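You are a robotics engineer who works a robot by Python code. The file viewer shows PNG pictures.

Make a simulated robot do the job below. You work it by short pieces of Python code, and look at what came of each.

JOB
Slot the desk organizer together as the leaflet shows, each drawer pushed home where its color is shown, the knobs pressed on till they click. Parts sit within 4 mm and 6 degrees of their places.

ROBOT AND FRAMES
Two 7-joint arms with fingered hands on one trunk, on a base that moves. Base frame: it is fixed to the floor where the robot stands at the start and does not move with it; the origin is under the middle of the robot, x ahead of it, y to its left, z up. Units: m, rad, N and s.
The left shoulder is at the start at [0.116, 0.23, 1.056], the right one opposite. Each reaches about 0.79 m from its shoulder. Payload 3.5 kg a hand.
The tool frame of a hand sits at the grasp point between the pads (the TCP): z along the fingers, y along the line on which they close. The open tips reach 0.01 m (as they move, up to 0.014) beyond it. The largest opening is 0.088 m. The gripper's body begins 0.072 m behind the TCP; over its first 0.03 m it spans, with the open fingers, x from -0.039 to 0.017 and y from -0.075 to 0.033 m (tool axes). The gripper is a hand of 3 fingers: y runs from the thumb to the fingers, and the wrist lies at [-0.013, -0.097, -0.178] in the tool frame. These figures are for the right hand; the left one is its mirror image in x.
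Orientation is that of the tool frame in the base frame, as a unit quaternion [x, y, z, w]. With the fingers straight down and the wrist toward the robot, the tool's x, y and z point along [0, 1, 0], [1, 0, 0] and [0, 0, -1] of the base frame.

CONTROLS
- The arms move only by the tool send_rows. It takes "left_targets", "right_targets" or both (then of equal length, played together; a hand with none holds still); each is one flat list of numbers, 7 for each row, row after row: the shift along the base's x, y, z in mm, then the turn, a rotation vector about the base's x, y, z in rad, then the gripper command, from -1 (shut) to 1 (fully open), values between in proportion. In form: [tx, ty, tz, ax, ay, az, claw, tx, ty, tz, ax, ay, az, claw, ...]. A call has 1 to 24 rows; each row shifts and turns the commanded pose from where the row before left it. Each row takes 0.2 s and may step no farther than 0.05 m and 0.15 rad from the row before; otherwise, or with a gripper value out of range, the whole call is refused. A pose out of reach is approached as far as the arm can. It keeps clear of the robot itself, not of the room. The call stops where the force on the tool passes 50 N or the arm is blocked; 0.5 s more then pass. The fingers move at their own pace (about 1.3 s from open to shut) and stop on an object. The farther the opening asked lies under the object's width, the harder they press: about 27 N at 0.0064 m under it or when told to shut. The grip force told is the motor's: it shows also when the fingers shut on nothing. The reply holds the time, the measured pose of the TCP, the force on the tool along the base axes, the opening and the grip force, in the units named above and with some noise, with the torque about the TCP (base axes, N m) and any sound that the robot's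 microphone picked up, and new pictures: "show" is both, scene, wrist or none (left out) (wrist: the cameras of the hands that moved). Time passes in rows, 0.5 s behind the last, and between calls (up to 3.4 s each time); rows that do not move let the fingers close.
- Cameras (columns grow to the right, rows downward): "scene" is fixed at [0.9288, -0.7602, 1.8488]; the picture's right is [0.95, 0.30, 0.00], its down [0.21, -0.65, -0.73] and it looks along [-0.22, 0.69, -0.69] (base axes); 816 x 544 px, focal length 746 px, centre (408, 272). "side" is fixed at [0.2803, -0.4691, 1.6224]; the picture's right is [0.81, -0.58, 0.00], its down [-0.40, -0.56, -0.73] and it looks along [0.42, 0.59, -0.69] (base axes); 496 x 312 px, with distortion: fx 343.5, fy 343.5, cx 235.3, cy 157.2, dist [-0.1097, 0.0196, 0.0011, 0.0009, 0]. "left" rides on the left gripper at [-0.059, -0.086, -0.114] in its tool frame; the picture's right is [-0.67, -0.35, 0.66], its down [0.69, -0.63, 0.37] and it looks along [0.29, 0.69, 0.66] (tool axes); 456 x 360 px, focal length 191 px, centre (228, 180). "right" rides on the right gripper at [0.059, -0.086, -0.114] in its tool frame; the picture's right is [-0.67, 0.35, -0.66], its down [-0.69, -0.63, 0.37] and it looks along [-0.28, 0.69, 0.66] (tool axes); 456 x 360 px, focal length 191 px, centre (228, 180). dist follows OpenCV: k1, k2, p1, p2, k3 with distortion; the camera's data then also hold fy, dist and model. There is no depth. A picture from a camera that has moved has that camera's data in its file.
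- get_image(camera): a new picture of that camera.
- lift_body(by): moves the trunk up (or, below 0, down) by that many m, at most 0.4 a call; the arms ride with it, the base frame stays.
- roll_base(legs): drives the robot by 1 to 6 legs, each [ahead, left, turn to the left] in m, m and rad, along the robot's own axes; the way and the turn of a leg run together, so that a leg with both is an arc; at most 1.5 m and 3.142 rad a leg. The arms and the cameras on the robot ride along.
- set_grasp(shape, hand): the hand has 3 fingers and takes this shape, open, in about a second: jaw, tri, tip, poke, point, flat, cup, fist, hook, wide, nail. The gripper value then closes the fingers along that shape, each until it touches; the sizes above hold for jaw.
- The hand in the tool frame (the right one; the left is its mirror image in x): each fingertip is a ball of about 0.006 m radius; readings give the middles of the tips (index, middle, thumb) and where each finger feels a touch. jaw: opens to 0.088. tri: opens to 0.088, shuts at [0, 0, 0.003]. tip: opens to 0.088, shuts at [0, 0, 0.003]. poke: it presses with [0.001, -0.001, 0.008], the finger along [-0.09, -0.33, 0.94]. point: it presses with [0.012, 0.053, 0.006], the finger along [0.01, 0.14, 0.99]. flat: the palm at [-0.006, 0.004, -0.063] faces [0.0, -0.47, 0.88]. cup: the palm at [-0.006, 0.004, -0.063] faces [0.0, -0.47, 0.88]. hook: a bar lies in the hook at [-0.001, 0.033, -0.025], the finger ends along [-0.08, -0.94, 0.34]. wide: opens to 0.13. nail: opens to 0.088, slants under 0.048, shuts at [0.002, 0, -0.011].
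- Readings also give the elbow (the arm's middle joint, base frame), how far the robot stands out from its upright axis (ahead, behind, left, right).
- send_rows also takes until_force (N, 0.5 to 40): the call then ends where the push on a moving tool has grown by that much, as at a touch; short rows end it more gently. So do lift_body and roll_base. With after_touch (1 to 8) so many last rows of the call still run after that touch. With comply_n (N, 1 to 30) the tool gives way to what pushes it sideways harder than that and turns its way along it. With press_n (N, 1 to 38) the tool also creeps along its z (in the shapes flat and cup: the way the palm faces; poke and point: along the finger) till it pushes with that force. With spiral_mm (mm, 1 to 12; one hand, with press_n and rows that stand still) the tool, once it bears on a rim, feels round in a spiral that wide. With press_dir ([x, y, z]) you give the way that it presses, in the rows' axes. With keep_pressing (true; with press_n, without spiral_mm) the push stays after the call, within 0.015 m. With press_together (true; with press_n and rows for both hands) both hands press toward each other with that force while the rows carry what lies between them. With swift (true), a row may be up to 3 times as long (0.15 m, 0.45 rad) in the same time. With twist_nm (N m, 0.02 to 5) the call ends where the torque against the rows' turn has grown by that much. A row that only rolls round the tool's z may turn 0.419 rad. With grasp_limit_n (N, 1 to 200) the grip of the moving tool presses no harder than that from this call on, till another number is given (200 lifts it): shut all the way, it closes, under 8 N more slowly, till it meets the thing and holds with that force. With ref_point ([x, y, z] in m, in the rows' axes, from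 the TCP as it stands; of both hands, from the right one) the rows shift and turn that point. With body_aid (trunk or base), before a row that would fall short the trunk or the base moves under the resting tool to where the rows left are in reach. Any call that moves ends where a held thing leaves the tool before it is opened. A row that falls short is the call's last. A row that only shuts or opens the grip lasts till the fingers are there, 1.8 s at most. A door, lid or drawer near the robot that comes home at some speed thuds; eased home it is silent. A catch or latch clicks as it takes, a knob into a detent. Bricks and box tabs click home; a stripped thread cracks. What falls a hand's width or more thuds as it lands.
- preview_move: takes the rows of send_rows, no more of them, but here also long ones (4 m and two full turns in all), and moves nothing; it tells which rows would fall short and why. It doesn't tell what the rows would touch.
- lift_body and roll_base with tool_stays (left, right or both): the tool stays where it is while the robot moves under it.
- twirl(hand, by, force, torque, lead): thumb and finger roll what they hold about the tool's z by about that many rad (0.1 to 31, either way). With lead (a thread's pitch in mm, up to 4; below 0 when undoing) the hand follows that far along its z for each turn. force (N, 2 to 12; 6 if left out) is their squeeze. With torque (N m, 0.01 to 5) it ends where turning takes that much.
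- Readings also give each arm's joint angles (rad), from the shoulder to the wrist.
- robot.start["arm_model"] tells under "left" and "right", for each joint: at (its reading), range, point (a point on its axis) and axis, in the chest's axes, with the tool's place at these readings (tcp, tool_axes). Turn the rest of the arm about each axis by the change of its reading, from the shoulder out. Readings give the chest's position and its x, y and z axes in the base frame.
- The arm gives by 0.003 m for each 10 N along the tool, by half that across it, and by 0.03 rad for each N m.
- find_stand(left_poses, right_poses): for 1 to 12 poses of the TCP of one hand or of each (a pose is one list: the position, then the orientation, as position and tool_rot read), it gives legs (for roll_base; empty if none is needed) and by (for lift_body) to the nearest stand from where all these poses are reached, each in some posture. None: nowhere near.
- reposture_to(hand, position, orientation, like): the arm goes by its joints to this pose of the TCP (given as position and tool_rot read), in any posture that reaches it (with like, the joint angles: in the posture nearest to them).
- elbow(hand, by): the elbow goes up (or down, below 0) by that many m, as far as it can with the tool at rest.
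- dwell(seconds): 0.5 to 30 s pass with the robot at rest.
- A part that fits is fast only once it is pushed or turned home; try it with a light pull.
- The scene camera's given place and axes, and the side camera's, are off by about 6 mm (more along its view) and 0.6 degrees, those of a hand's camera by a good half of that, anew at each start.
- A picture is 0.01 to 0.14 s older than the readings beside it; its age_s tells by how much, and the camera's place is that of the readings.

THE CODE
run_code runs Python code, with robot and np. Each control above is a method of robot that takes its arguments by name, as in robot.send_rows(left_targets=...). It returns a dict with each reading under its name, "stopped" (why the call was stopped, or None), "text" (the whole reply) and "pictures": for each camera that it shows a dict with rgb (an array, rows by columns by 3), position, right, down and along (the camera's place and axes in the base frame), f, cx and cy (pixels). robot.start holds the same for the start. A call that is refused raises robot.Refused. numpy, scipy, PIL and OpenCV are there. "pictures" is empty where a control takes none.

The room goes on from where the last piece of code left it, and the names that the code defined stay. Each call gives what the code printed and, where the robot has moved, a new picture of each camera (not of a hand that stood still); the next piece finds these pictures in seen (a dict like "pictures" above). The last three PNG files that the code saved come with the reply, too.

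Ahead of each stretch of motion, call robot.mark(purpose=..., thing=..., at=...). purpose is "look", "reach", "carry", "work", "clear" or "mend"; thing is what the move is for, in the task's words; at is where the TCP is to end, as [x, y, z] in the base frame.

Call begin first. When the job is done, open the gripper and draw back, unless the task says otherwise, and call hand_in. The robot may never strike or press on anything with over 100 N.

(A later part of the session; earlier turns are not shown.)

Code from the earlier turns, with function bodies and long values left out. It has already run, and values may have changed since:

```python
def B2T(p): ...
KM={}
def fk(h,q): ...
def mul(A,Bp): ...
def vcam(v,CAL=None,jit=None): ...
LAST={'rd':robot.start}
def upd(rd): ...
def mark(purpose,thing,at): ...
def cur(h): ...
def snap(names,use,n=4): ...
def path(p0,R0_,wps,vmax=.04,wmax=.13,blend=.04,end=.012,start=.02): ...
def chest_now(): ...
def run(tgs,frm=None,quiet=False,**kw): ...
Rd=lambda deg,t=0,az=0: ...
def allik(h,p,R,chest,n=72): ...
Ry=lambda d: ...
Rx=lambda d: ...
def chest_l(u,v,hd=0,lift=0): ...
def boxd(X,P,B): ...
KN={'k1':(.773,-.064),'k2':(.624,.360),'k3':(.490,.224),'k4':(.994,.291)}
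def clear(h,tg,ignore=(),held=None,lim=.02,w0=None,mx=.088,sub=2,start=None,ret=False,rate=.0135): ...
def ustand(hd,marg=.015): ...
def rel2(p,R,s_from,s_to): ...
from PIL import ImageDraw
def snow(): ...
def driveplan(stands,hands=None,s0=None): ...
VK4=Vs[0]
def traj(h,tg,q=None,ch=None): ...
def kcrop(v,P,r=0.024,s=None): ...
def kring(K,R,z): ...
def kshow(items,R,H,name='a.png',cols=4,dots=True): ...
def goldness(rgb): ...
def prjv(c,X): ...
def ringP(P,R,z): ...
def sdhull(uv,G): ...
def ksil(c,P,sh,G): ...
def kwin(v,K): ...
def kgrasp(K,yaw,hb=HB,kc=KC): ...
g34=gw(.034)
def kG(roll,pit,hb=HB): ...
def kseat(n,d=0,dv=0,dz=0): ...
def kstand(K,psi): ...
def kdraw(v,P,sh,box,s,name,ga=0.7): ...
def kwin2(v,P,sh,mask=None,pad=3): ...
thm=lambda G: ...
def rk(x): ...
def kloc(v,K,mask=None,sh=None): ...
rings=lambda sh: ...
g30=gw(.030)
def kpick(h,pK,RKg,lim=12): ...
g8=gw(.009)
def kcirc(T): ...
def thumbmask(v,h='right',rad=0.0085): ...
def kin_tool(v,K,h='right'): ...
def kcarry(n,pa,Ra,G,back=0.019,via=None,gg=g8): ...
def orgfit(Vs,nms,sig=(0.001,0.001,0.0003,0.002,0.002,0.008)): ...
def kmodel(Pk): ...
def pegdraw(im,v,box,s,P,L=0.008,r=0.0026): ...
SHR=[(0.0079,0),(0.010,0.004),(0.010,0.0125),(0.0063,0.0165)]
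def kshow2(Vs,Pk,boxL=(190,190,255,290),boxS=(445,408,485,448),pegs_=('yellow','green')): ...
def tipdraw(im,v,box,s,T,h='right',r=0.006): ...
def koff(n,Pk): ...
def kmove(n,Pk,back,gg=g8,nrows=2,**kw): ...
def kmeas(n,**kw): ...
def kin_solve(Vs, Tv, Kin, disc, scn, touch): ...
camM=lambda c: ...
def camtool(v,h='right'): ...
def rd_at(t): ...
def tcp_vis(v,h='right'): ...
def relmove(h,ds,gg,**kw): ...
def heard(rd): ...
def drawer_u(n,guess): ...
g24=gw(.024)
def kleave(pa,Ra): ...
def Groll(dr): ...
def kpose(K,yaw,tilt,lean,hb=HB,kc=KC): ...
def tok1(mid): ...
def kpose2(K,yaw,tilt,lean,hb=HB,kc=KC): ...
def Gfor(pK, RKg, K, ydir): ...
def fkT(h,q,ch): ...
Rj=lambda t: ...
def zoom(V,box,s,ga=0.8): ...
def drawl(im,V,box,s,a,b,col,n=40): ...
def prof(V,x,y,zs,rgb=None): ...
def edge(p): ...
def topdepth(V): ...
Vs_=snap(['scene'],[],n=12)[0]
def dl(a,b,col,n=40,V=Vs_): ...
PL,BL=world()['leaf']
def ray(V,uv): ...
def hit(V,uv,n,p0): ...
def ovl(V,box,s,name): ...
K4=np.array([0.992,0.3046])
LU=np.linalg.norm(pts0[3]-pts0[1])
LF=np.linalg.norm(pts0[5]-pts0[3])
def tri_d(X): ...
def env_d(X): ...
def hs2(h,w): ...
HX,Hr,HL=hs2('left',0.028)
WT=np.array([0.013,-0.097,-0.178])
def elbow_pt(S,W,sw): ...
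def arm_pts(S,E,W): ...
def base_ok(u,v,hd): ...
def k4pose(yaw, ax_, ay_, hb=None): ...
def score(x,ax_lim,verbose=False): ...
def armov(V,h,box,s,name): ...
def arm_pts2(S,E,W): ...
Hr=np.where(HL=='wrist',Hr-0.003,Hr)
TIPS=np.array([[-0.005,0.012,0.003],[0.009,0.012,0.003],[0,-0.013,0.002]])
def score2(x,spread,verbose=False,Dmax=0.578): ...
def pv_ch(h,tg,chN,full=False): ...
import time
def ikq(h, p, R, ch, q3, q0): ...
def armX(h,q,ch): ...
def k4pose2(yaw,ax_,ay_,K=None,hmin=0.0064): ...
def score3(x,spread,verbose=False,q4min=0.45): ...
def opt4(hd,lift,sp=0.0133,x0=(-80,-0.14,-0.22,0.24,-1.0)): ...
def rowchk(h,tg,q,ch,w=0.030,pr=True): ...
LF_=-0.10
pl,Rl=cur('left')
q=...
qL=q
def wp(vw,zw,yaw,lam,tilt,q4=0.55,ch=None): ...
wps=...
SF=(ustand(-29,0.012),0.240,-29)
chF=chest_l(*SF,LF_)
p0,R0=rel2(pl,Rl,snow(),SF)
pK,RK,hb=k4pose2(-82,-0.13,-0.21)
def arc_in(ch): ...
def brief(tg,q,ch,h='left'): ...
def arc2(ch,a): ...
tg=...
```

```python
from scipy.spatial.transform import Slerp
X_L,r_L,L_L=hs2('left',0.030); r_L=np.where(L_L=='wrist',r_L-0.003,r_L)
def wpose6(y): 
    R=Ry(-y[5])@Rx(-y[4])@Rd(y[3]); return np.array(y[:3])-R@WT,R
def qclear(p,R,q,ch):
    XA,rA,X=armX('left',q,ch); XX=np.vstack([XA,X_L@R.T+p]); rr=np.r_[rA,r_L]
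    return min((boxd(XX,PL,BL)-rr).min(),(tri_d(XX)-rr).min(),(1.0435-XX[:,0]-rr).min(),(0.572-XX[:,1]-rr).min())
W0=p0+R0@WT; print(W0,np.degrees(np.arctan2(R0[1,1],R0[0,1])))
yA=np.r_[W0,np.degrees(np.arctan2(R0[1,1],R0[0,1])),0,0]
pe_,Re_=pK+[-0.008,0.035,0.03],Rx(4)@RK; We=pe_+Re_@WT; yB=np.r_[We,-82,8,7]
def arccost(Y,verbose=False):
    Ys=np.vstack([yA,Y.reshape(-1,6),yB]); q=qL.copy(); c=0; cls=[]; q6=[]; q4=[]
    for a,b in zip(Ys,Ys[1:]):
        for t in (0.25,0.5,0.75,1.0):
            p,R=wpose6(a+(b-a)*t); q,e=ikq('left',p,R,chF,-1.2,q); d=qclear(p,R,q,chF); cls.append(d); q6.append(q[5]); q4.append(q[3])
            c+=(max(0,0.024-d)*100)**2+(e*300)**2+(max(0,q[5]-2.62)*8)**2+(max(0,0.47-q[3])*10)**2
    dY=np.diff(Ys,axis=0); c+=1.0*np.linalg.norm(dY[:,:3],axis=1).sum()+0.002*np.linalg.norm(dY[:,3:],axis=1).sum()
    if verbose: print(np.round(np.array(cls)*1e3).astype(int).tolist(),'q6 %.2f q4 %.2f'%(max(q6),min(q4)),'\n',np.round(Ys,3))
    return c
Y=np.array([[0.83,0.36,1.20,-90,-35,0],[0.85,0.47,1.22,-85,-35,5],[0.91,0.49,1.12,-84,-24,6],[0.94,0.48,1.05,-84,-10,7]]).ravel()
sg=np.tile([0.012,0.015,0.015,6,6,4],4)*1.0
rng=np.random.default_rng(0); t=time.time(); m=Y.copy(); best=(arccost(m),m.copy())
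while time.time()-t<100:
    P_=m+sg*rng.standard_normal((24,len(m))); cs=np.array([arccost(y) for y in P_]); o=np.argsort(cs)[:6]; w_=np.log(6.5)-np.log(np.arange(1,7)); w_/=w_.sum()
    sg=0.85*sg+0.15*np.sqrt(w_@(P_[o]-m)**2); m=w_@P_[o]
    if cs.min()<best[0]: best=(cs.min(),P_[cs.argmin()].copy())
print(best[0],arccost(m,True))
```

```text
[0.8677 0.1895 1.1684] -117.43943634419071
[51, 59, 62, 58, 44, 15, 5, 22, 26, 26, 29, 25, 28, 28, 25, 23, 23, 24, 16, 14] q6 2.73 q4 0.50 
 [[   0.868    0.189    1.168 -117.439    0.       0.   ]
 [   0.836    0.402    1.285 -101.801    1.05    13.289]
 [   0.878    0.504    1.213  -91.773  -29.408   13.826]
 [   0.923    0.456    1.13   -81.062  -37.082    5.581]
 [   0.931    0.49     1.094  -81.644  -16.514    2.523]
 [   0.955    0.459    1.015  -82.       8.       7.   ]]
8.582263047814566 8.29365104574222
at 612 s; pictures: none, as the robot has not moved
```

```python
SB=(SF[0]-0.10,SF[1],SF[2]); chB=chest_l(*SB,LF_)
pb,Rb=rel2(pl,Rl,snow(),SB)
pc,Rc,_=wp(0.490,1.15,-86,-25,3,0.5,chF); print(pc,pc+Rc@WT)
pcB=pc+[-0.10,0,0]
tgS=path(pb,Rb,[(pcB+[-0.005,-0.14,0.025],Ry(-1)@Rx(16)@Rd(-96),g30),(pcB,Rc,g30)],vmax=0.045,wmax=0.12,blend=0.04,start=0.02,end=0.012)
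Q=brief(tgS,qL,chB); qc=Q[-1]
for t in (0.25,0.5,0.75,1): rowchk('left',[(pcB+[0.1*t,0,0],Rc,g30)],qc,chest_l(SB[0]+0.1*t,SB[1],SB[2],LF_))
tgD=path(pc,Rc,[wp(0.490,1.09,-85,-21,5,0.48,chF),wp(0.480,1.045,-84,-9,7,0.48,chF),(pK+[-0.008,0.035,0.03],Rx(4)@RK,g30),(pK+[-0.003,0.008,0.022],RK,g30)],vmax=0.035,wmax=0.10,blend=0.03,start=0.015,end=0.01)+[(pK,RK,g30)]
Q=brief(tgD,qc,chF); print(pv_ch('left',tgD,chF))
for a in (170,180,190,202,215):
    GL=Gfor(pK,RK,K4,(np.cos(np.radians(a)),np.sin(np.radians(a)))); pe,Re=mul(kseat('green',-0.002),GL)
    print(a,pe.round(3),Re[:,1].round(2),Re[:,2].round(2),'W',(pe+Re@WT).round(3)); clear('left',[(pe,Re,g8),(pe,Re,g24),(pe,Re,g24)],w0=0.015,start=(pe+[-0.02,0,0],Re),ignore=('k1','k2'))
    for S_,lf in (((0.13,0.05,-29),-0.10),((0.13,-0.05,-29),-0.10),((0.13,0.0,-29),-0.02),((0.10,-0.10,-15),-0.10),((0.10,-0.2,-10),-0.10)):
        ch_=chest_l(*S_,lf); Qa,E,Wp=allik('left',pe,Re,ch_); lim=KM['left']['lim']
        ok=(E[:,2]>0.93)&(E[:,2]<1.06)&(Qa[:,5]>0)&(Qa[:,2]<0.3)&(Qa[:,1]>0) if len(Qa) else np.array([])
        if ok.any():
            Qo=Qa[ok]; mg=np.minimum(Qo-lim[:,0],lim[:,1]-Qo).min(1); j=mg.argmax(); print('   ',S_,lf,'%.2f'%mg[j],Qo[j].round(1),E[ok][j].round(2))
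```

```text
[0.9175 0.4767 0.9474] [0.9131 0.49   1.15  ]
n 11 clear [90, 91, 94, 78, 59, 41, 29, 22, 21, 26, 30] q6max 2.58 q4min 0.32 q3 -1.45 [ 2.29  1.46 -1.42  0.51 -2.34  2.42  0.82]
0 [0.842 0.477 0.947] [ 2.29  1.46 -1.42  0.51 -2.34  2.42  0.82] E [0.471 1.033] e0 A {'lwall': 30} H {'leaf': 22}
0 [0.867 0.477 0.947] [ 2.29  1.46 -1.42  0.51 -2.34  2.42  0.82] E [0.471 1.033] e0 A {'lwall': 30} H {'leaf': 20}
0 [0.892 0.477 0.947] [ 2.29  1.46 -1.42  0.51 -2.34  2.42  0.82] E [0.471 1.033] e0 A {'lwall': 30} H {'leaf': 20}
0 [0.917 0.477 0.947] [ 2.29  1.46 -1.42  0.51 -2.34  2.42  0.82] E [0.471 1.033] e0 A {'lwall': 30} H {'leaf': 22}
n 11 clear [27, 29, 32, 35, 32, 30, 22, 20, 24, 20, 13] q6max 2.36 q4min 0.49 q3 -1.37 [ 1.64  1.29 -0.72  0.6  -1.6   1.67  1.34]
every row is in reach
170 [ 0.792 -0.254  0.915] [-0.22 -0.96  0.17] [ 0.97 -0.19  0.17] W [ 0.64  -0.124  0.881]
left clear: rails -21.2(cam@0), table -11.5(cam@0), green 1.3(thumb@2), top 7.9(mid@2), shelf 10.8(thumb@2), up2 17.1(thumb@2), yellow 19.9(thumb@2)
    (0.13, 0.05, -29) -0.1 0.31 [ 2.4  0.8 -2.1  1.9  2.4  1.5 -2.7] [0.66 0.11 1.05]
    (0.13, -0.05, -29) -0.1 0.26 [ 2.4  1.2 -2.2  2.2  2.3  1.5 -2.7] [0.67 0.11 1.05]
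    (0.13, 0.0, -29) -0.02 0.33 [ 1.9  0.9 -2.   1.8  2.1  1.5 -2.7] [0.66 0.1  1.06]
    (0.1, -0.1, -15) -0.1 0.47 [ 2.4  1.  -2.   1.9  2.3  1.2 -2.5] [0.61 0.12 1.03]
    (0.1, -0.2, -10) -0.1 0.48 [ 2.2  1.2 -1.9  2.   2.1  1.1 -2.5] [0.57 0.12 1.01]
180 [ 0.792 -0.254  0.915] [-0.22 -0.98  0.  ] [ 0.97 -0.22  0.13] W [ 0.64  -0.12   0.904]
left clear: rails -2.9(cam@0), green 1.3(thumb@2), table 7.4(cam@0), top 10.9(mid@2), shelf 11.1(idx@0), up2 16.3(thumb@2)
    (0.13, 0.05, -29) -0.1 0.17 [ 2.4  0.9 -2.1  1.9  2.6  1.3 -2.8] [0.66 0.12 1.05]
    (0.13, -0.05, -29) -0.1 0.13 [ 2.4  1.2 -2.1  2.2  2.5  1.3 -2.9] [0.67 0.13 1.05]
    (0.13, 0.0, -29) -0.02 0.12 [ 1.8  0.9 -1.8  1.8  2.3  1.2 -2.9] [0.66 0.13 1.04]
    (0.1, -0.1, -15) -0.1 0.38 [ 2.4  1.  -2.1  2.   2.5  1.1 -2.6] [0.6  0.12 1.05]
    (0.1, -0.2, -10) -0.1 0.47 [ 2.4  1.1 -2.1  2.   2.3  0.9 -2.5] [0.56 0.12 1.05]
190 [ 0.792 -0.254  0.915] [-0.22 -0.96 -0.17] [ 0.97 -0.24  0.1 ] W [ 0.64  -0.12   0.927]
left clear: green 1.3(thumb@2), shelf 9.3(idx@2), top 12.8(mid@0), up2 16.2(thumb@2), yellow 18.3(idx@2), rails 18.5(cam@0)
    (0.13, -0.05, -29) -0.1 0.05 [ 2.   1.3 -1.5  2.2  2.8  1.1  2.9] [0.68 0.16 0.99]
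    (0.13, 0.0, -29) -0.02 0.23 [ 1.4  0.9 -1.2  1.9  2.6  1.   2.8] [0.65 0.17 0.95]
    (0.1, -0.1, -15) -0.1 0.16 [ 2.4  1.  -2.   2.   2.7  0.9 -2.8] [0.6  0.13 1.05]
    (0.1, -0.2, -10) -0.1 0.29 [ 2.4  1.2 -2.   2.   2.5  0.7 -2.7] [0.56 0.13 1.05]
202 [ 0.792 -0.253  0.916] [-0.22 -0.91 -0.36] [ 0.97 -0.25  0.05] W [ 0.64  -0.125  0.955]
left clear: green 1.3(thumb@2), shelf 6.8(idx@2), top 9.6(thumb@2), yellow 15.6(idx@2), up2 17.0(thumb@2)
215 [ 0.792 -0.253  0.916] [-0.22 -0.8  -0.56] [ 0.97 -0.26 -0.01] W [ 0.64  -0.137  0.982]
left clear: green 1.3(thumb@2), top 3.4(thumb@2), shelf 4.9(idx@2), yellow 13.3(idx@2), up2 19.0(thumb@2), longA 19.7(thumb@2)
    (0.13, 0.05, -29) -0.1 0.05 [ 2.4  1.  -1.7  1.8 -2.8  1.1  2.4] [0.67 0.14 1.05]
    (0.1, -0.1, -15) -0.1 0.13 [ 2.2  1.  -1.5  1.9 -2.7  0.9  2.2] [0.61 0.15 1.01]
    (0.1, -0.2, -10) -0.1 0.26 [ 1.9  1.2 -1.1  2.  -2.6  0.9  1.9] [0.58 0.14 0.96]
at 612 s; pictures: scene, side
```

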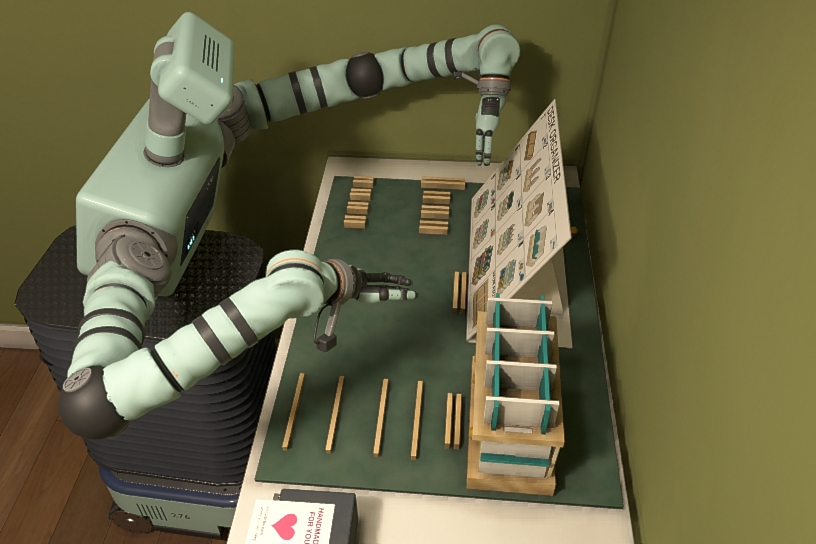

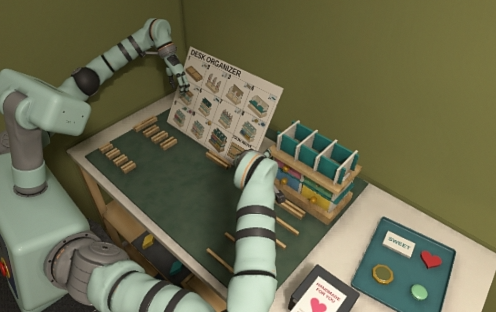

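```python
legs,TG,ss=driveplan([SB]); print(legs)
for h in ('left','right'): clear(h,TG[h],lim=0.04)
mark('reach','last knob, behind the leaflet',pK)
rd=robot.roll_base(legs=legs); upd(rd); print(rd['stopped'],snow(),rd['trunk travel left (down, up)'])
assert not rd['stopped']
rd=robot.lift_body(by=-0.09,tool_stays='left'); upd(rd); print(rd['text'])
```

```text
[[-0.11737862161745617, 0.07613362248739923, -0.4512610219003603]]
left clear: 
right clear: 
None (np.float64(0.03436027356691533), np.float64(0.23789994031190242), np.float64(-29.95907279847127)) [-0.116, 0.338]
time_s: 616.2
left_position: [0.679, 0.2454, 0.9916]
left_tool_rot: [0.99, -0.143, 0.0, -0.002]
left_ft_force: [0.5, -0.2, 0.2]
left_ft_torque: [0.0, -0.04, 0.01]
left_grip_width: 0.0331
left_gripper_force: 0.0
left_shape: jaw
left_fingertips: [[-0.0048, 0.0225, 0.0027], [0.0096, 0.0222, 0.0023], [-0.0002, -0.0242, 0.0033]]
left_joint angles: [2.203, 1.049, -0.899, 0.857, -1.986, 2.363, 1.311]
left_elbow: [0.505, 0.4541, 1.0145]
right_position: [0.4561, -0.1655, 0.9604]
right_tool_rot: [-0.188, 0.765, -0.196, 0.584]
right_ft_force: [0.9, 0.1, -0.2]
right_ft_torque: [-0.03, 0.02, 0.0]
right_grip_width: 0.0324
right_gripper_force: 0.0
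right_shape: jaw
right_fingertips: [[0.0054, 0.0224, 0.0032], [-0.0097, 0.0233, 0.004], [-0.001, -0.0237, 0.0027]]
right_joint angles: [1.051, 2.115, -0.25, 2.135, -0.831, 0.672, 0.691]
right_elbow: [0.0084, -0.2972, 1.046]
trunk travel left (down, up): [-0.026, 0.428]
robot x, y, heading: [-0.0149, 0.2399, -0.317]
stands out: [0.717, 0.25, 0.434, 0.579]
chest position: [0.0938, 0.2031, 0.917]
chest axes: [[0.8408, -0.2758, -0.4658], [0.3119, 0.9501, 0.0004], [0.4424, -0.1457, 0.8849]]
at 616 s; pictures: scene, right, left, side
```

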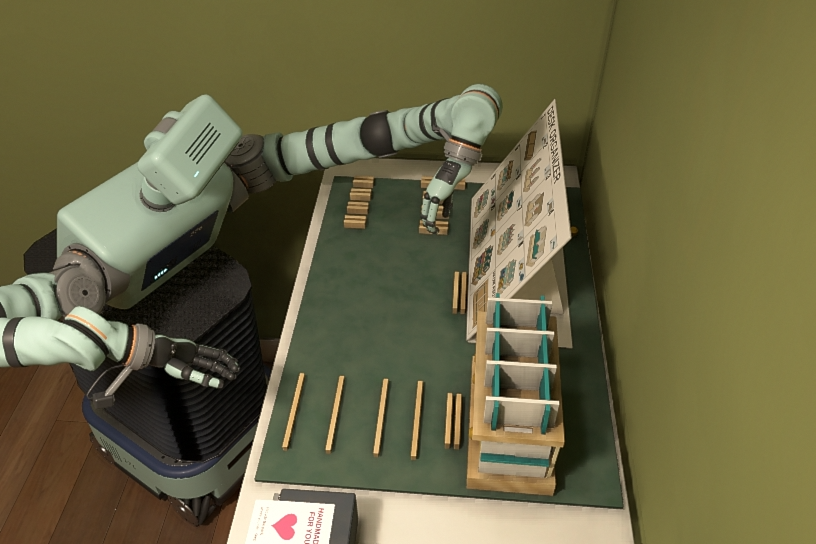

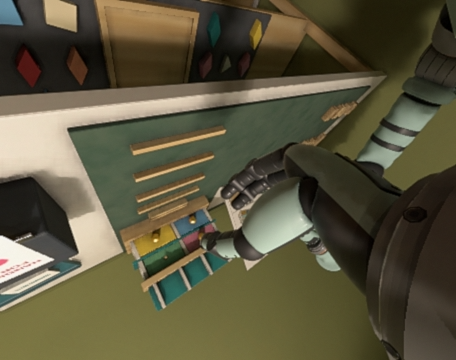

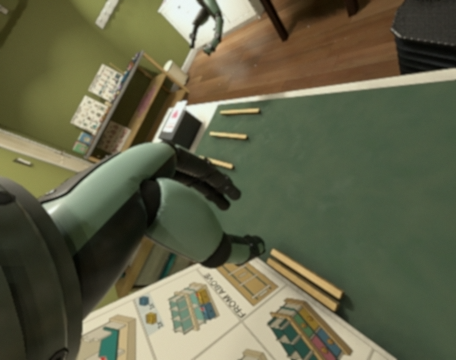

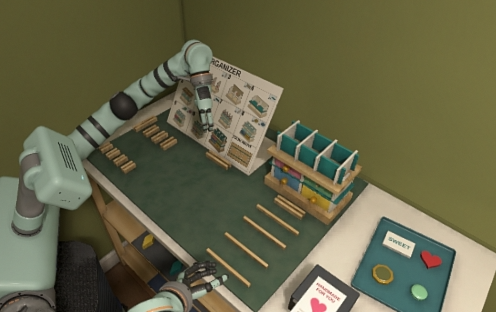

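```python
chB=chest_now(); sB=snow(); print(chB[0],chest_l(*sB,-0.10)[0],np.degrees(np.arcsin(-chB[1][2,0])))
DU=0.093; DV=0.004; chF=(chB[0]+[DU,DV,0],chB[1]); print(base_ok(sB[0]+DU,sB[1]+DV,sB[2]))
pb,Rb=cur('left'); qL=np.array(LAST['rd']['left_joint angles'])
pK,RK,hb=k4pose2(-82,-0.13,-0.21)
pc,Rc,_=wp(0.490,1.15,-86,-25,3,0.54,chF); pcB=pc-[DU,DV,0]; print(pcB)
m1=wp(0.30,1.17,-103,-10,0,0.95,chB); m2=wp(0.42,1.165,-92,-20,1,0.72,chB)
tgS=path(pb,Rb,[m1,m2,(pcB,Rc,g30)],vmax=0.045,wmax=0.12,blend=0.04,start=0.02,end=0.012)
Q,_=rowchk('left',tgS,qL,chB); qc=Q[-1]; print(pv_ch('left',tgS,chB))
for t in (0.25,0.5,0.75,1): rowchk('left',[(pcB+[DU*t,DV*t,0],Rc,g30)],qc,(chB[0]+[DU*t,DV*t,0],chB[1]))
def desc(pc,Rc,chF):
    return path(pc,Rc,[wp(0.490,1.09,-85,-21,5,0.5,chF),wp(0.480,1.045,-84,-9,7,0.5,chF),(pK+[-0.008,0.035,0.03],Rx(4)@RK,g30),(pK+[-0.003,0.008,0.022],RK,g30)],vmax=0.035,wmax=0.10,blend=0.03,start=0.015,end=0.01)
tgD=desc(pc,Rc,chF)+[(pK,RK,g30)]
Q=brief(tgD,qc,chF); print(pv_ch('left',tgD,chF))
```

```text
[0.1333 0.1796 0.917 ] [0.1314 0.182  0.9183] 27.762008968450935
(np.float64(0.013672348730303097), np.float64(0.027187021998627325))
[0.8214 0.4727 0.9474]
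0 [0.72 0.12 0.99] [ 2.19  1.09 -0.91  0.88 -2.    2.37  1.31] E [0.352 1.014] e0 A {} H {}
1 [0.729 0.153 0.987] [ 2.18  1.17 -0.94  0.92 -2.02  2.4   1.32] E [0.375 1.014] e0 A {} H {}
2 [0.74  0.196 0.983] [ 2.17  1.26 -0.98  0.95 -2.05  2.43  1.3 ] E [0.401 1.015] e0 A {} H {}
3 [0.752 0.238 0.979] [ 2.19  1.34 -1.04  0.95 -2.1   2.47  1.26] E [0.423 1.018] e0 A {} H {}
4 [0.764 0.28  0.975] [ 2.21  1.4  -1.11  0.92 -2.15  2.51  1.18] E [0.441 1.022] e0 A {} H {}
5 [0.777 0.322 0.971] [ 2.25  1.45 -1.2   0.87 -2.21  2.54  1.08] E [0.453 1.026] e0 A {} H {}
6 [0.79  0.364 0.967] [ 2.29  1.48 -1.28  0.8  -2.28  2.56  0.98] E [0.461 1.029] e0 A {} H {}
7 [0.802 0.406 0.961] [ 2.31  1.5  -1.34  0.71 -2.34  2.54  0.9 ] E [0.466 1.03 ] e0 A {'lwall': 35} H {'leaf': 33}
8 [0.812 0.439 0.954] [ 2.31  1.51 -1.37  0.64 -2.37  2.5   0.85] E [0.47 1.03] e0 A {'lwall': 31} H {'leaf': 24}
9 [0.818 0.462 0.95 ] [ 2.31  1.51 -1.38  0.59 -2.38  2.47  0.83] E [0.47  1.029] e0 A {'lwall': 31} H {'leaf': 24}
10 [0.821 0.473 0.947] [ 2.31  1.51 -1.38  0.55 -2.39  2.45  0.81] E [0.469 1.029] e0 A {'lwall': 32} H {'leaf': 27}
every row is in reach
0 [0.845 0.474 0.947] [ 2.31  1.51 -1.38  0.55 -2.39  2.45  0.81] E [0.47  1.029] e0 A {'lwall': 31} H {'leaf': 19}
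0 [0.868 0.475 0.947] [ 2.31  1.51 -1.38  0.55 -2.39  2.45  0.81] E [0.471 1.029] e0 A {'lwall': 30} H {'leaf': 18}
0 [0.891 0.476 0.947] [ 2.31  1.51 -1.38  0.55 -2.39  2.45  0.81] E [0.472 1.029] e0 A {'lwall': 29} H {'leaf': 19}
0 [0.914 0.477 0.947] [ 2.31  1.51 -1.38  0.55 -2.39  2.45  0.81] E [0.473 1.029] e0 A {'lwall': 28} H {'leaf': 22}
n 11 clear [25, 29, 32, 35, 32, 29, 21, 20, 23, 19, 13] q6max 2.39 q4min 0.51 q3 -1.33 [ 1.63  1.32 -0.67  0.6  -1.62  1.69  1.34]
every row is in reach
at 616 s; pictures: scene, side
```

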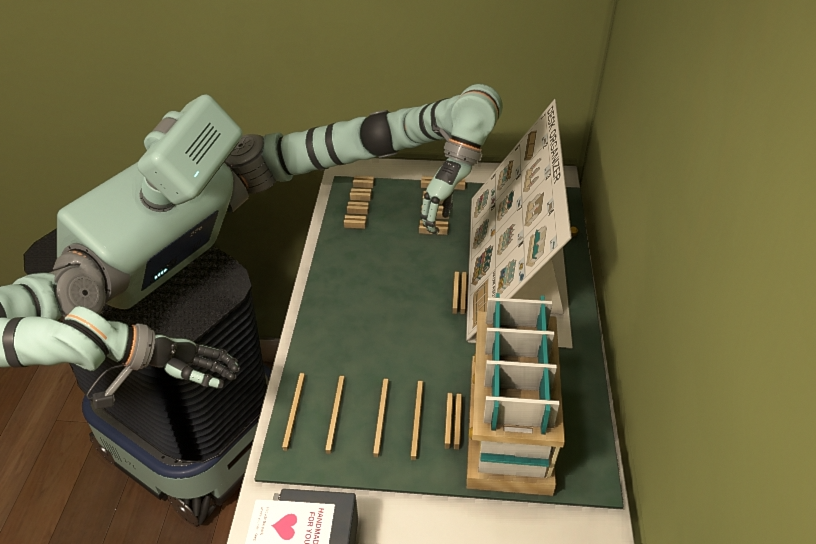

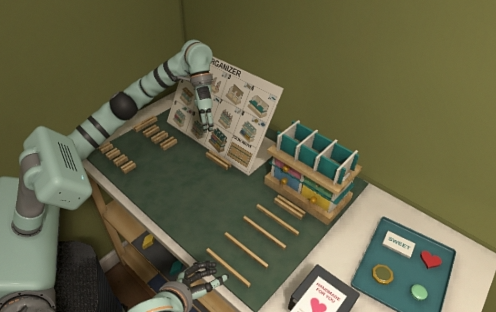

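```python
pc,Rc,_=wp(0.494,1.15,-86,-25,3,0.54,chF); pcB=pc-[DU,DV,0]
tgS=path(pb,Rb,[m1,m2,(pcB,Rc,g30)],vmax=0.045,wmax=0.12,blend=0.04,start=0.02,end=0.012)
mark('reach','last knob, behind the leaflet',pK)
rd=run({'left':tgS})
ch=chest_now(); print(ch[0]-chB[0]); q=np.array(rd['left_joint angles']); p_,R_=cur('left')
for t in (0,0.25,0.5,0.75,1): rowchk('left',[(p_+[DU*t,DV*t,0],R_,g30)],q,(ch[0]+[DU*t,DV*t,0],ch[1]))
```

```text
left p [0.8224 0.4767 0.9461] y [ 0.089 -0.905 -0.416] z [ 0.05   0.421 -0.905] F [ 0.1 -0.1  1. ] M [ 0.03 -0.02  0.  ] w 0.0299 gf 0.0
   q [ 2.34  1.52 -1.42  0.56 -2.37  2.45  0.8 ] el [0.553 0.476 1.028] tips [[-0.0045, 0.0208, 0.0044], [0.0096, 0.0205, 0.003], [-0.0004, -0.0213, 0.002]]
  > left joints allow a turn about the tool's z of: [0.0, -1.571]
   err mm [ 2.1  0.  -1.3] deg [-0.07 -0.09 -0.22]
[-0.0003  0.0009 -0.0004]
0 [0.822 0.477 0.946] [ 2.32  1.5  -1.42  0.52 -2.37  2.44  0.79] E [0.468 1.03 ] e0 A {'lwall': 33} H {'leaf': 29}
0 [0.846 0.478 0.946] [ 2.32  1.5  -1.42  0.52 -2.37  2.44  0.79] E [0.469 1.03 ] e0 A {'lwall': 32} H {'leaf': 23}
0 [0.869 0.479 0.946] [ 2.32  1.5  -1.42  0.52 -2.37  2.44  0.79] E [0.47 1.03] e0 A {'lwall': 31} H {'leaf': 22, 'lwall': 35}
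0 [0.892 0.48  0.946] [ 2.32  1.5  -1.42  0.52 -2.37  2.44  0.79] E [0.471 1.03 ] e0 A {'lwall': 30} H {'leaf': 23, 'lwall': 34}
0 [0.915 0.481 0.946] [ 2.32  1.5  -1.42  0.52 -2.37  2.44  0.79] E [0.472 1.03 ] e0 A {'lwall': 29} H {'leaf': 26, 'lwall': 33}
at 620 s; pictures: scene, left, side
```

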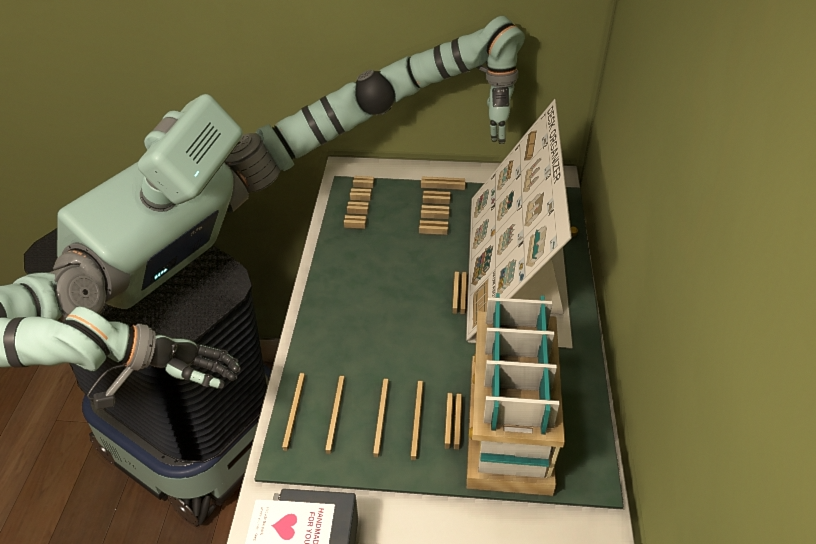

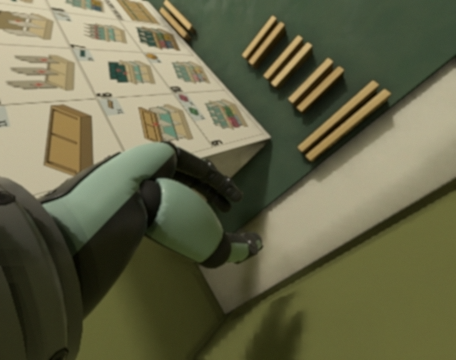

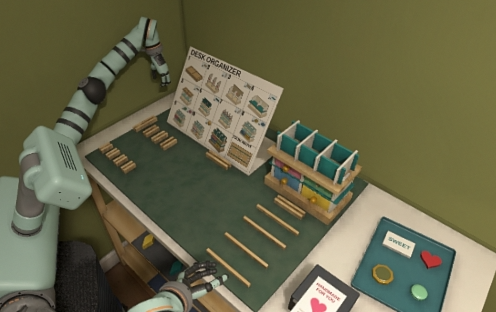

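```python
sB=snow(); SF=(0.0344+DU,0.2379+DV,sB[2]); legs,TG,ss=driveplan([SF]); print(sB,legs)
clear('right',TG['right'],lim=0.05)
rd=robot.roll_base(legs=legs); upd(rd); print(rd['stopped'],snow(),heard(rd),rd['left_ft_force'])
chF=chest_now(); pc,Rc=cur('left'); qc=np.array(rd['left_joint angles']); print(pc,B2T(rd['left_elbow']))
tgD=desc(pc,Rc,chF)
Q,_=rowchk('left',tgD+[(pK,RK,g30)],qc,chF); print(pv_ch('left',tgD+[(pK,RK,g30)],chF))
```

```text
(np.float64(0.03445816162235005), np.float64(0.23787949700974229), np.float64(-29.95907279847127)) [[0.07851540357824262, 0.04989670496393091, 0.0]]
right clear: 
None (np.float64(0.12759199127501897), np.float64(0.24652240012314397), np.float64(-30.360143255062845)) [] [-0.1, -0.2, -0.2]
[0.9156 0.4804 0.9466] [0.6489 0.4783 1.0311]
0 [0.923 0.477 0.935] [ 2.26  1.51 -1.37  0.55 -2.31  2.38  0.85] E [0.475 1.022] e0 A {'lwall': 26} H {'leaf': 28, 'lwall': 33}
1 [0.936 0.469 0.911] [ 2.16  1.5  -1.28  0.54 -2.22  2.27  0.92] E [0.473 1.009] e0 A {'lwall': 28} H {}
2 [0.95  0.455 0.888] [ 2.06  1.48 -1.2   0.52 -2.12  2.17  0.99] E [0.469 0.996] e0 A {'lwall': 32} H {}
3 [0.961 0.435 0.871] [ 1.97  1.45 -1.11  0.51 -2.02  2.08  1.05] E [0.466 0.984] e0 A {'lwall': 35} H {}
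4 [0.969 0.412 0.859] [ 1.9   1.43 -1.03  0.51 -1.92  2.    1.11] E [0.464 0.973] e0 A {} H {'foot': 32}
5 [0.975 0.388 0.854] [ 1.84  1.42 -0.95  0.53 -1.83  1.93  1.17] E [0.464 0.964] e0 A {} H {'strut': 30, 'foot': 30, 'table': 32}
6 [0.978 0.364 0.853] [ 1.78  1.41 -0.87  0.57 -1.74  1.86  1.23] E [0.465 0.956] e0 A {} H {'strut': 22, 'foot': 30, 'table': 32}
7 [0.983 0.339 0.851] [ 1.73  1.39 -0.8   0.59 -1.66  1.79  1.29] E [0.463 0.946] e0 A {'leaf': 30} H {'leaf': 29, 'strut': 20, 'foot': 27, 'table': 28}
8 [0.986 0.322 0.847] [ 1.7   1.37 -0.75  0.6  -1.62  1.74  1.32] E [0.46  0.939] e0 A {'leaf': 24} H {'leaf': 25, 'strut': 24, 'foot': 24, 'table': 23}
9 [0.987 0.313 0.844] [ 1.69  1.35 -0.74  0.6  -1.6   1.72  1.34] E [0.457 0.935] e0 A {'leaf': 20} H {'leaf': 25, 'strut': 23, 'foot': 23, 'table': 20}
10 [0.99  0.305 0.822] [ 1.63  1.33 -0.72  0.62 -1.57  1.66  1.35] E [0.456 0.924] e0 A {'leaf': 17} H {'leaf': 34, 'strut': 19, 'foot': 13, 'bwall': 34, 'table': -2}
every row is in reach
at 621 s; pictures: scene, right, left, side
```

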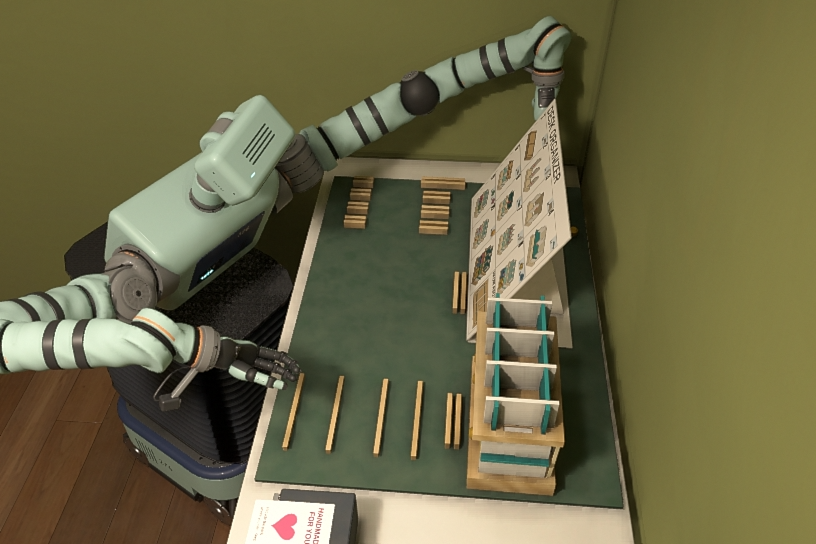

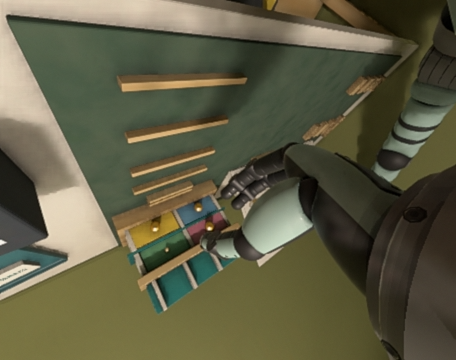

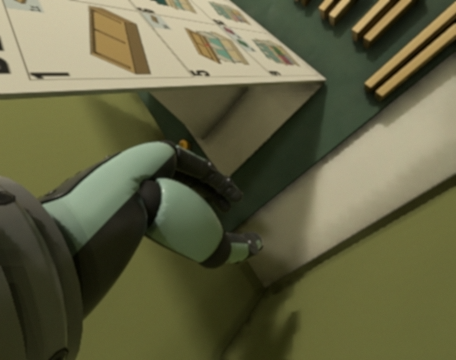

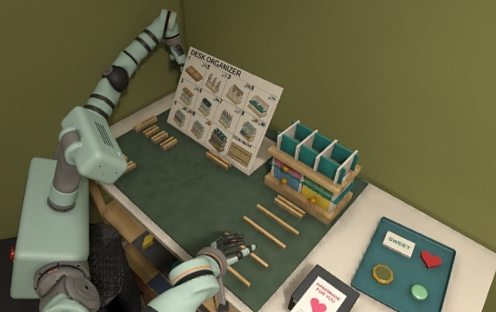

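```python
VL0=snap(['left'],[],n=8)[0]
def ovl(V,box,s,name,K=K4):
    im=zoom(V,box,s,ga=0.6); d_=ImageDraw.Draw(im)
    def dl(a,b,col,n=60):
        X=np.array(a)+np.linspace(0,1,n)[:,None]*(np.array(b)-np.array(a))
        for u_,w_ in prjv(vcam(V),X): x,y=(u_+.5-box[0])*s,(w_+.5-box[1])*s; d_.ellipse([x-1,y-1,x+1,y+1],fill=col)
    v_=0.315; dl((0.965,v_,0.814),(0.898,v_,1.017),'red'); dl((0.965,v_,0.814),(0.782,v_,0.814),'red')
    dl((0.968,-0.025,0.814),(0.968,0.395,0.814),'yellow'); dl((0.777,0.395,0.814),(0.968,0.395,0.814),'yellow'); dl((0.777,0.397,0.81),(0.929,0.397,1.073),'cyan'); dl((1.023,0,0.8107),(1.023,0.46,0.8107),'magenta'); dl((1.0435,0.572,0.7),(1.0435,0.572,1.1),'white')
    for (R_,z_),col in zip(SHR,('cyan','blue','red','white')):
        for u_,w_ in prjv(vcam(V),ringP((np.array([*K,0.8107]),np.eye(3)),R_,z_)): x,y=(u_+.5-box[0])*s,(w_+.5-box[1])*s; d_.ellipse([x-1,y-1,x+1,y+1],fill=col)
    im.save(name)
ovl(VL0,(100,50,350,320),4,'a.png'); ovl(VL0,(160,115,220,175),14,'b.png')
```

```text
at 621 s; pictures: a.png, b.png
```

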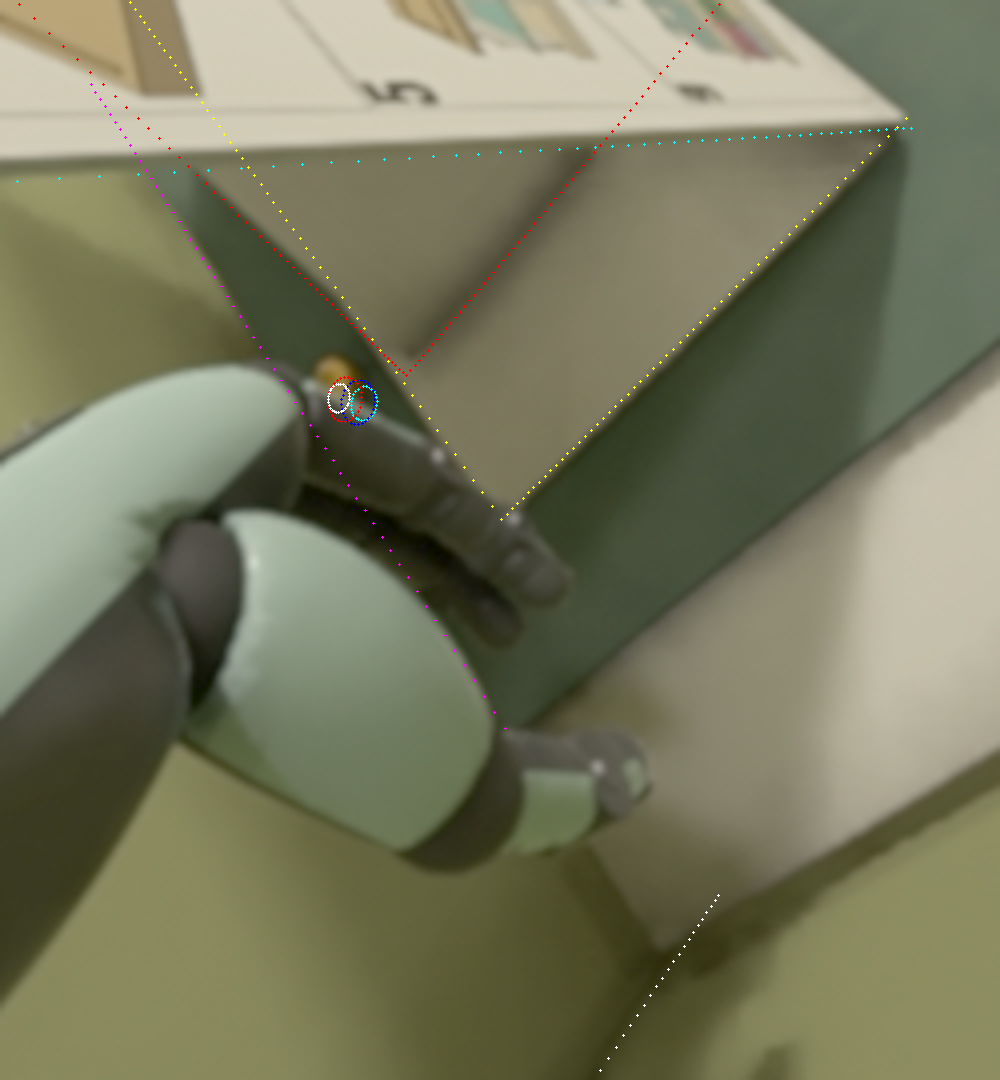

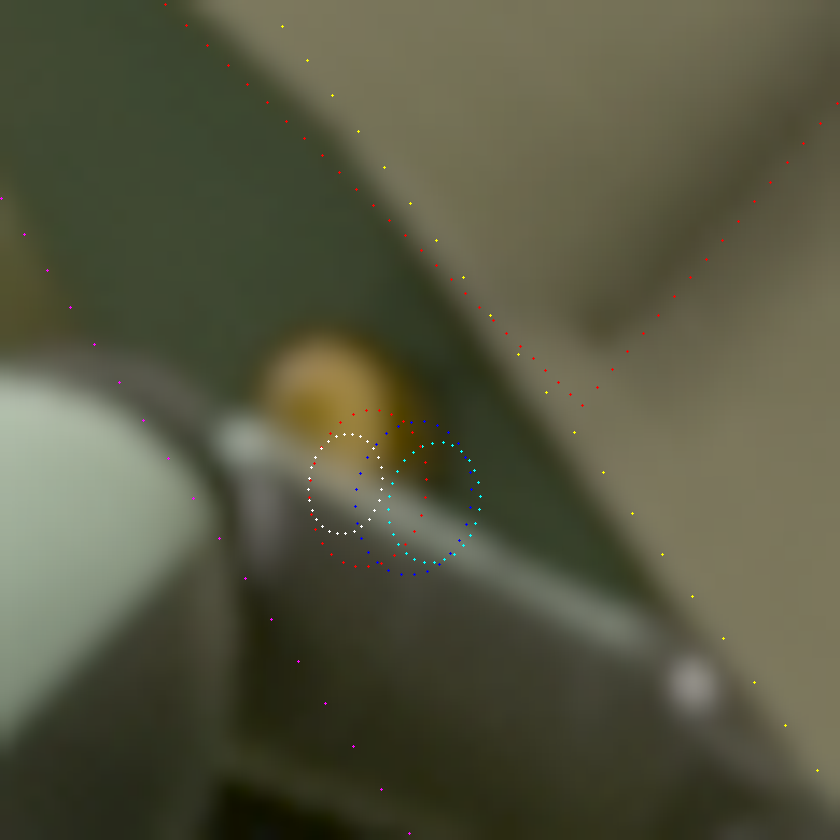

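```python
zt=0.8107+0.0165; Z=np.array([0,0,1.])
print('left now',hit(VL0,(160+305/14-.5,115+407/14-.5),Z,(0,0,zt)))
print('scene',hit(Vs_,(573.4,229.75),Z,(0,0,zt)))
print('VK4',hit(VK4,(808/4-.5,421/4-.5),Z,(0,0,0.8107+0.009)))
print('gusset corner',hit(VL0,(160+597/14-.5,115+338/14-.5),Z,(0,0,0.814)),'gusset base',hit(VL0,(100+585/4-.5,50+150/4-.5),Z,(0,0,0.814)),'foot corner',hit(VL0,(100+508/4-.5,50+515/4-.5),Z,(0,0,0.814)),'leaf corner',hit(VL0,(100+905/4-.5,50+125/4-.5),Z,(0,0,0.812)))
print('room corner/table corner',hit(VL0,(100+660/4-.5,50+950/4-.5),Z,(0,0,0.806)))
print(kloc(Vs_,K4,lambda G:G[:,0]>571.5))
ovl(Vs_,(555,210,600,255),20,'a.png'); ovl(VK4,(180,85,225,125),20,'b.png')
```

```text
left now [0.9906 0.2921 0.8272]
scene [0.9923 0.2931 0.8272]
VK4 [0.993  0.305  0.8197]
gusset corner [0.9579 0.3101 0.814 ] gusset base [0.849  0.3109 0.814 ] foot corner [0.9647 0.3955 0.814 ] leaf corner [0.7779 0.3954 0.812 ]
room corner/table corner [1.0215 0.5578 0.806 ]
[0.9928 0.3001]
at 621 s; pictures: a.png, b.png
```

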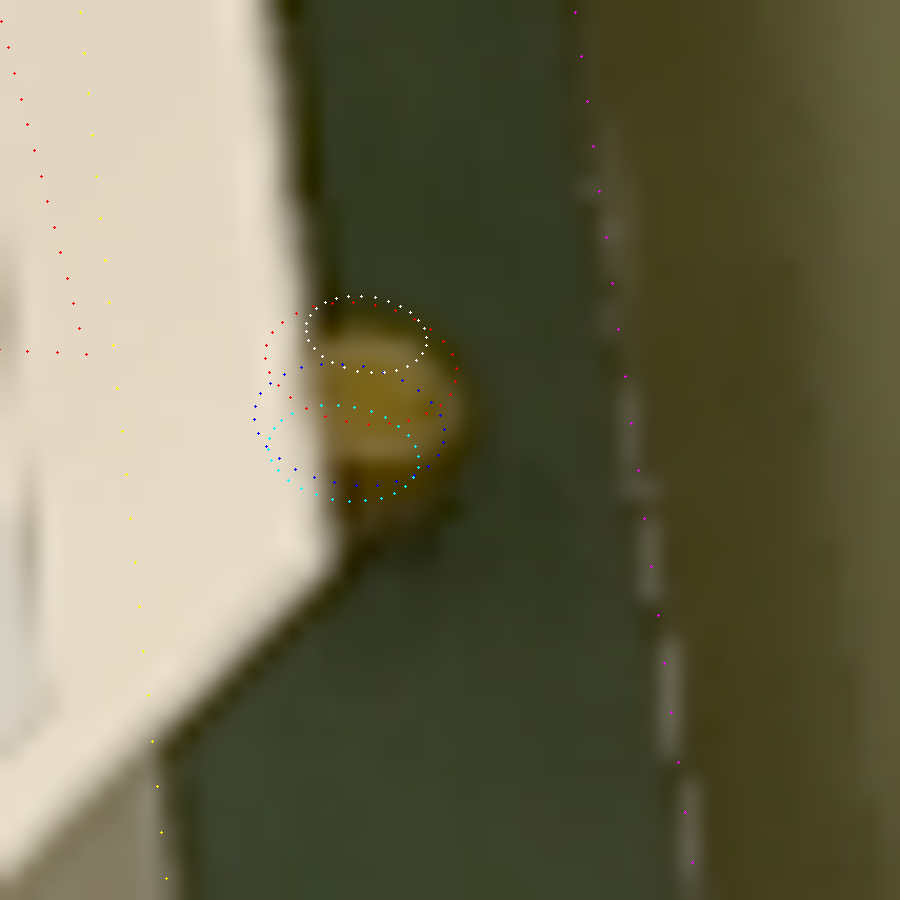

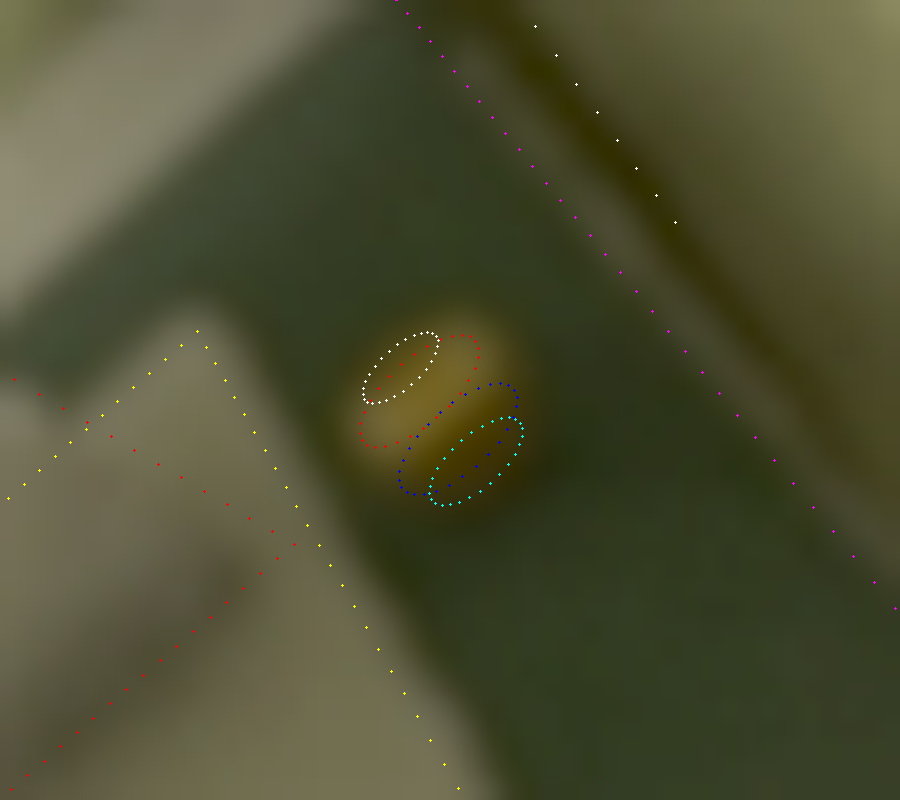

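```python
K4=np.array([0.9915,0.294]); KN['k4']=tuple(K4)
for yaw in (-90,-82,-74):
  for ax_,ay_ in ((-0.05,-0.21),(-0.13,-0.21),(-0.05,-0.25),(-0.10,-0.25),(-0.05,-0.28)):
    p,R,hb=k4pose2(yaw,ax_,ay_); q,err=ikq('left',p,R,chF,-0.8,Q[-1]); XA,rA,X=armX('left',q,chF); dA={k:(d-rA).min() for k,d in env_d(XA).items()}; dH={k:(d-r_L).min() for k,d in env_d(X_L@R.T+p).items()}
    print(yaw,ax_,ay_,'tips',np.round((TIPS@R.T+p)[:,2]*1e3-810.7,1),'q4 %.2f e %.1f'%(q[3],err*1e3),'W',X[5].round(3),{k:round(float(v)*1e3) for k,v in dA.items() if v<0.035},{k:round(float(v)*1e3) for k,v in dH.items() if v<0.035})
```

```text
-90 -0.05 -0.21 tips [11.2 11.9  7.2] q4 0.40 e 37.8 W [0.976 0.416 0.972] {'leaf': -7, 'bwall': 22} {'strut': 19, 'foot': 13, 'bwall': 4, 'table': -2}
-90 -0.13 -0.21 tips [10.7 12.5  7.1] q4 0.19 e 18.5 W [0.978 0.425 0.976] {'leaf': -12, 'bwall': 21} {'strut': 19, 'foot': 13, 'bwall': 17, 'table': -2}
-90 -0.05 -0.25 tips [12.3 13.   7.3] q4 0.40 e 38.7 W [0.976 0.422 0.967] {'leaf': -2, 'bwall': 23} {'strut': 19, 'foot': 14, 'bwall': 4, 'table': -2}
-90 -0.1 -0.25 tips [12.1 13.5  7.3] q4 0.00 e 18.2 W [0.977 0.408 0.979] {'leaf': -36, 'bwall': 22} {'strut': 19, 'foot': 14, 'bwall': 12, 'table': -2}
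-90 -0.05 -0.28 tips [13.3 14.   7.5] q4 0.40 e 39.5 W [0.976 0.426 0.963] {'leaf': 1, 'bwall': 23} {'strut': 19, 'foot': 15, 'bwall': 4, 'table': -2}
-82 -0.05 -0.21 tips [11.2 11.9  7.2] q4 0.36 e 0.0 W [0.976 0.426 0.976] {'leaf': -2, 'bwall': 23} {'strut': 16, 'foot': 13, 'bwall': 22, 'table': -2}
-82 -0.13 -0.21 tips [10.7 12.5  7.1] q4 0.65 e 0.0 W [0.962 0.424 0.976] {'leaf': 9} {'leaf': 32, 'strut': 16, 'foot': 13, 'bwall': 34, 'table': -2}
-82 -0.05 -0.25 tips [12.3 13.   7.3] q4 0.37 e 0.0 W [0.975 0.432 0.971] {'leaf': 4, 'bwall': 23} {'strut': 16, 'foot': 13, 'bwall': 23, 'table': -2}
-82 -0.1 -0.25 tips [12.1 13.5  7.3] q4 0.57 e 0.0 W [0.967 0.431 0.971] {'leaf': 13, 'bwall': 32} {'strut': 16, 'foot': 13, 'bwall': 31, 'table': -2}
-82 -0.05 -0.28 tips [13.3 14.   7.5] q4 0.38 e 0.0 W [0.974 0.437 0.968] {'leaf': 8, 'bwall': 24} {'strut': 16, 'foot': 13, 'bwall': 24, 'table': -2}
-74 -0.05 -0.21 tips [11.2 11.9  7.2] q4 0.71 e 0.0 W [0.958 0.422 0.976] {'leaf': 9} {'leaf': 25, 'strut': 13, 'foot': 10, 'bwall': 27, 'table': -2}
-74 -0.13 -0.21 tips [10.7 12.5  7.1] q4 0.87 e 0.0 W [0.944 0.419 0.976] {'leaf': 8, 'lwall': 17} {'leaf': 19, 'strut': 12, 'foot': 9, 'bwall': 30, 'table': -2}
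-74 -0.05 -0.25 tips [12.3 13.   7.3] q4 0.73 e 0.0 W [0.956 0.429 0.971] {'leaf': 15, 'lwall': 31} {'leaf': 26, 'strut': 13, 'foot': 10, 'bwall': 27, 'table': -2}
-74 -0.1 -0.25 tips [12.1 13.5  7.3] q4 0.83 e 0.0 W [0.948 0.426 0.971] {'leaf': 15, 'lwall': 19} {'leaf': 23, 'strut': 12, 'foot': 9, 'bwall': 29, 'table': -2}
-74 -0.05 -0.28 tips [13.3 14.   7.5] q4 0.74 e 0.0 W [0.955 0.433 0.968] {'leaf': 20, 'lwall': 27} {'leaf': 27, 'strut': 12, 'foot': 10, 'bwall': 28, 'table': -2}
at 621 s; pictures: none, as the robot has not moved
```

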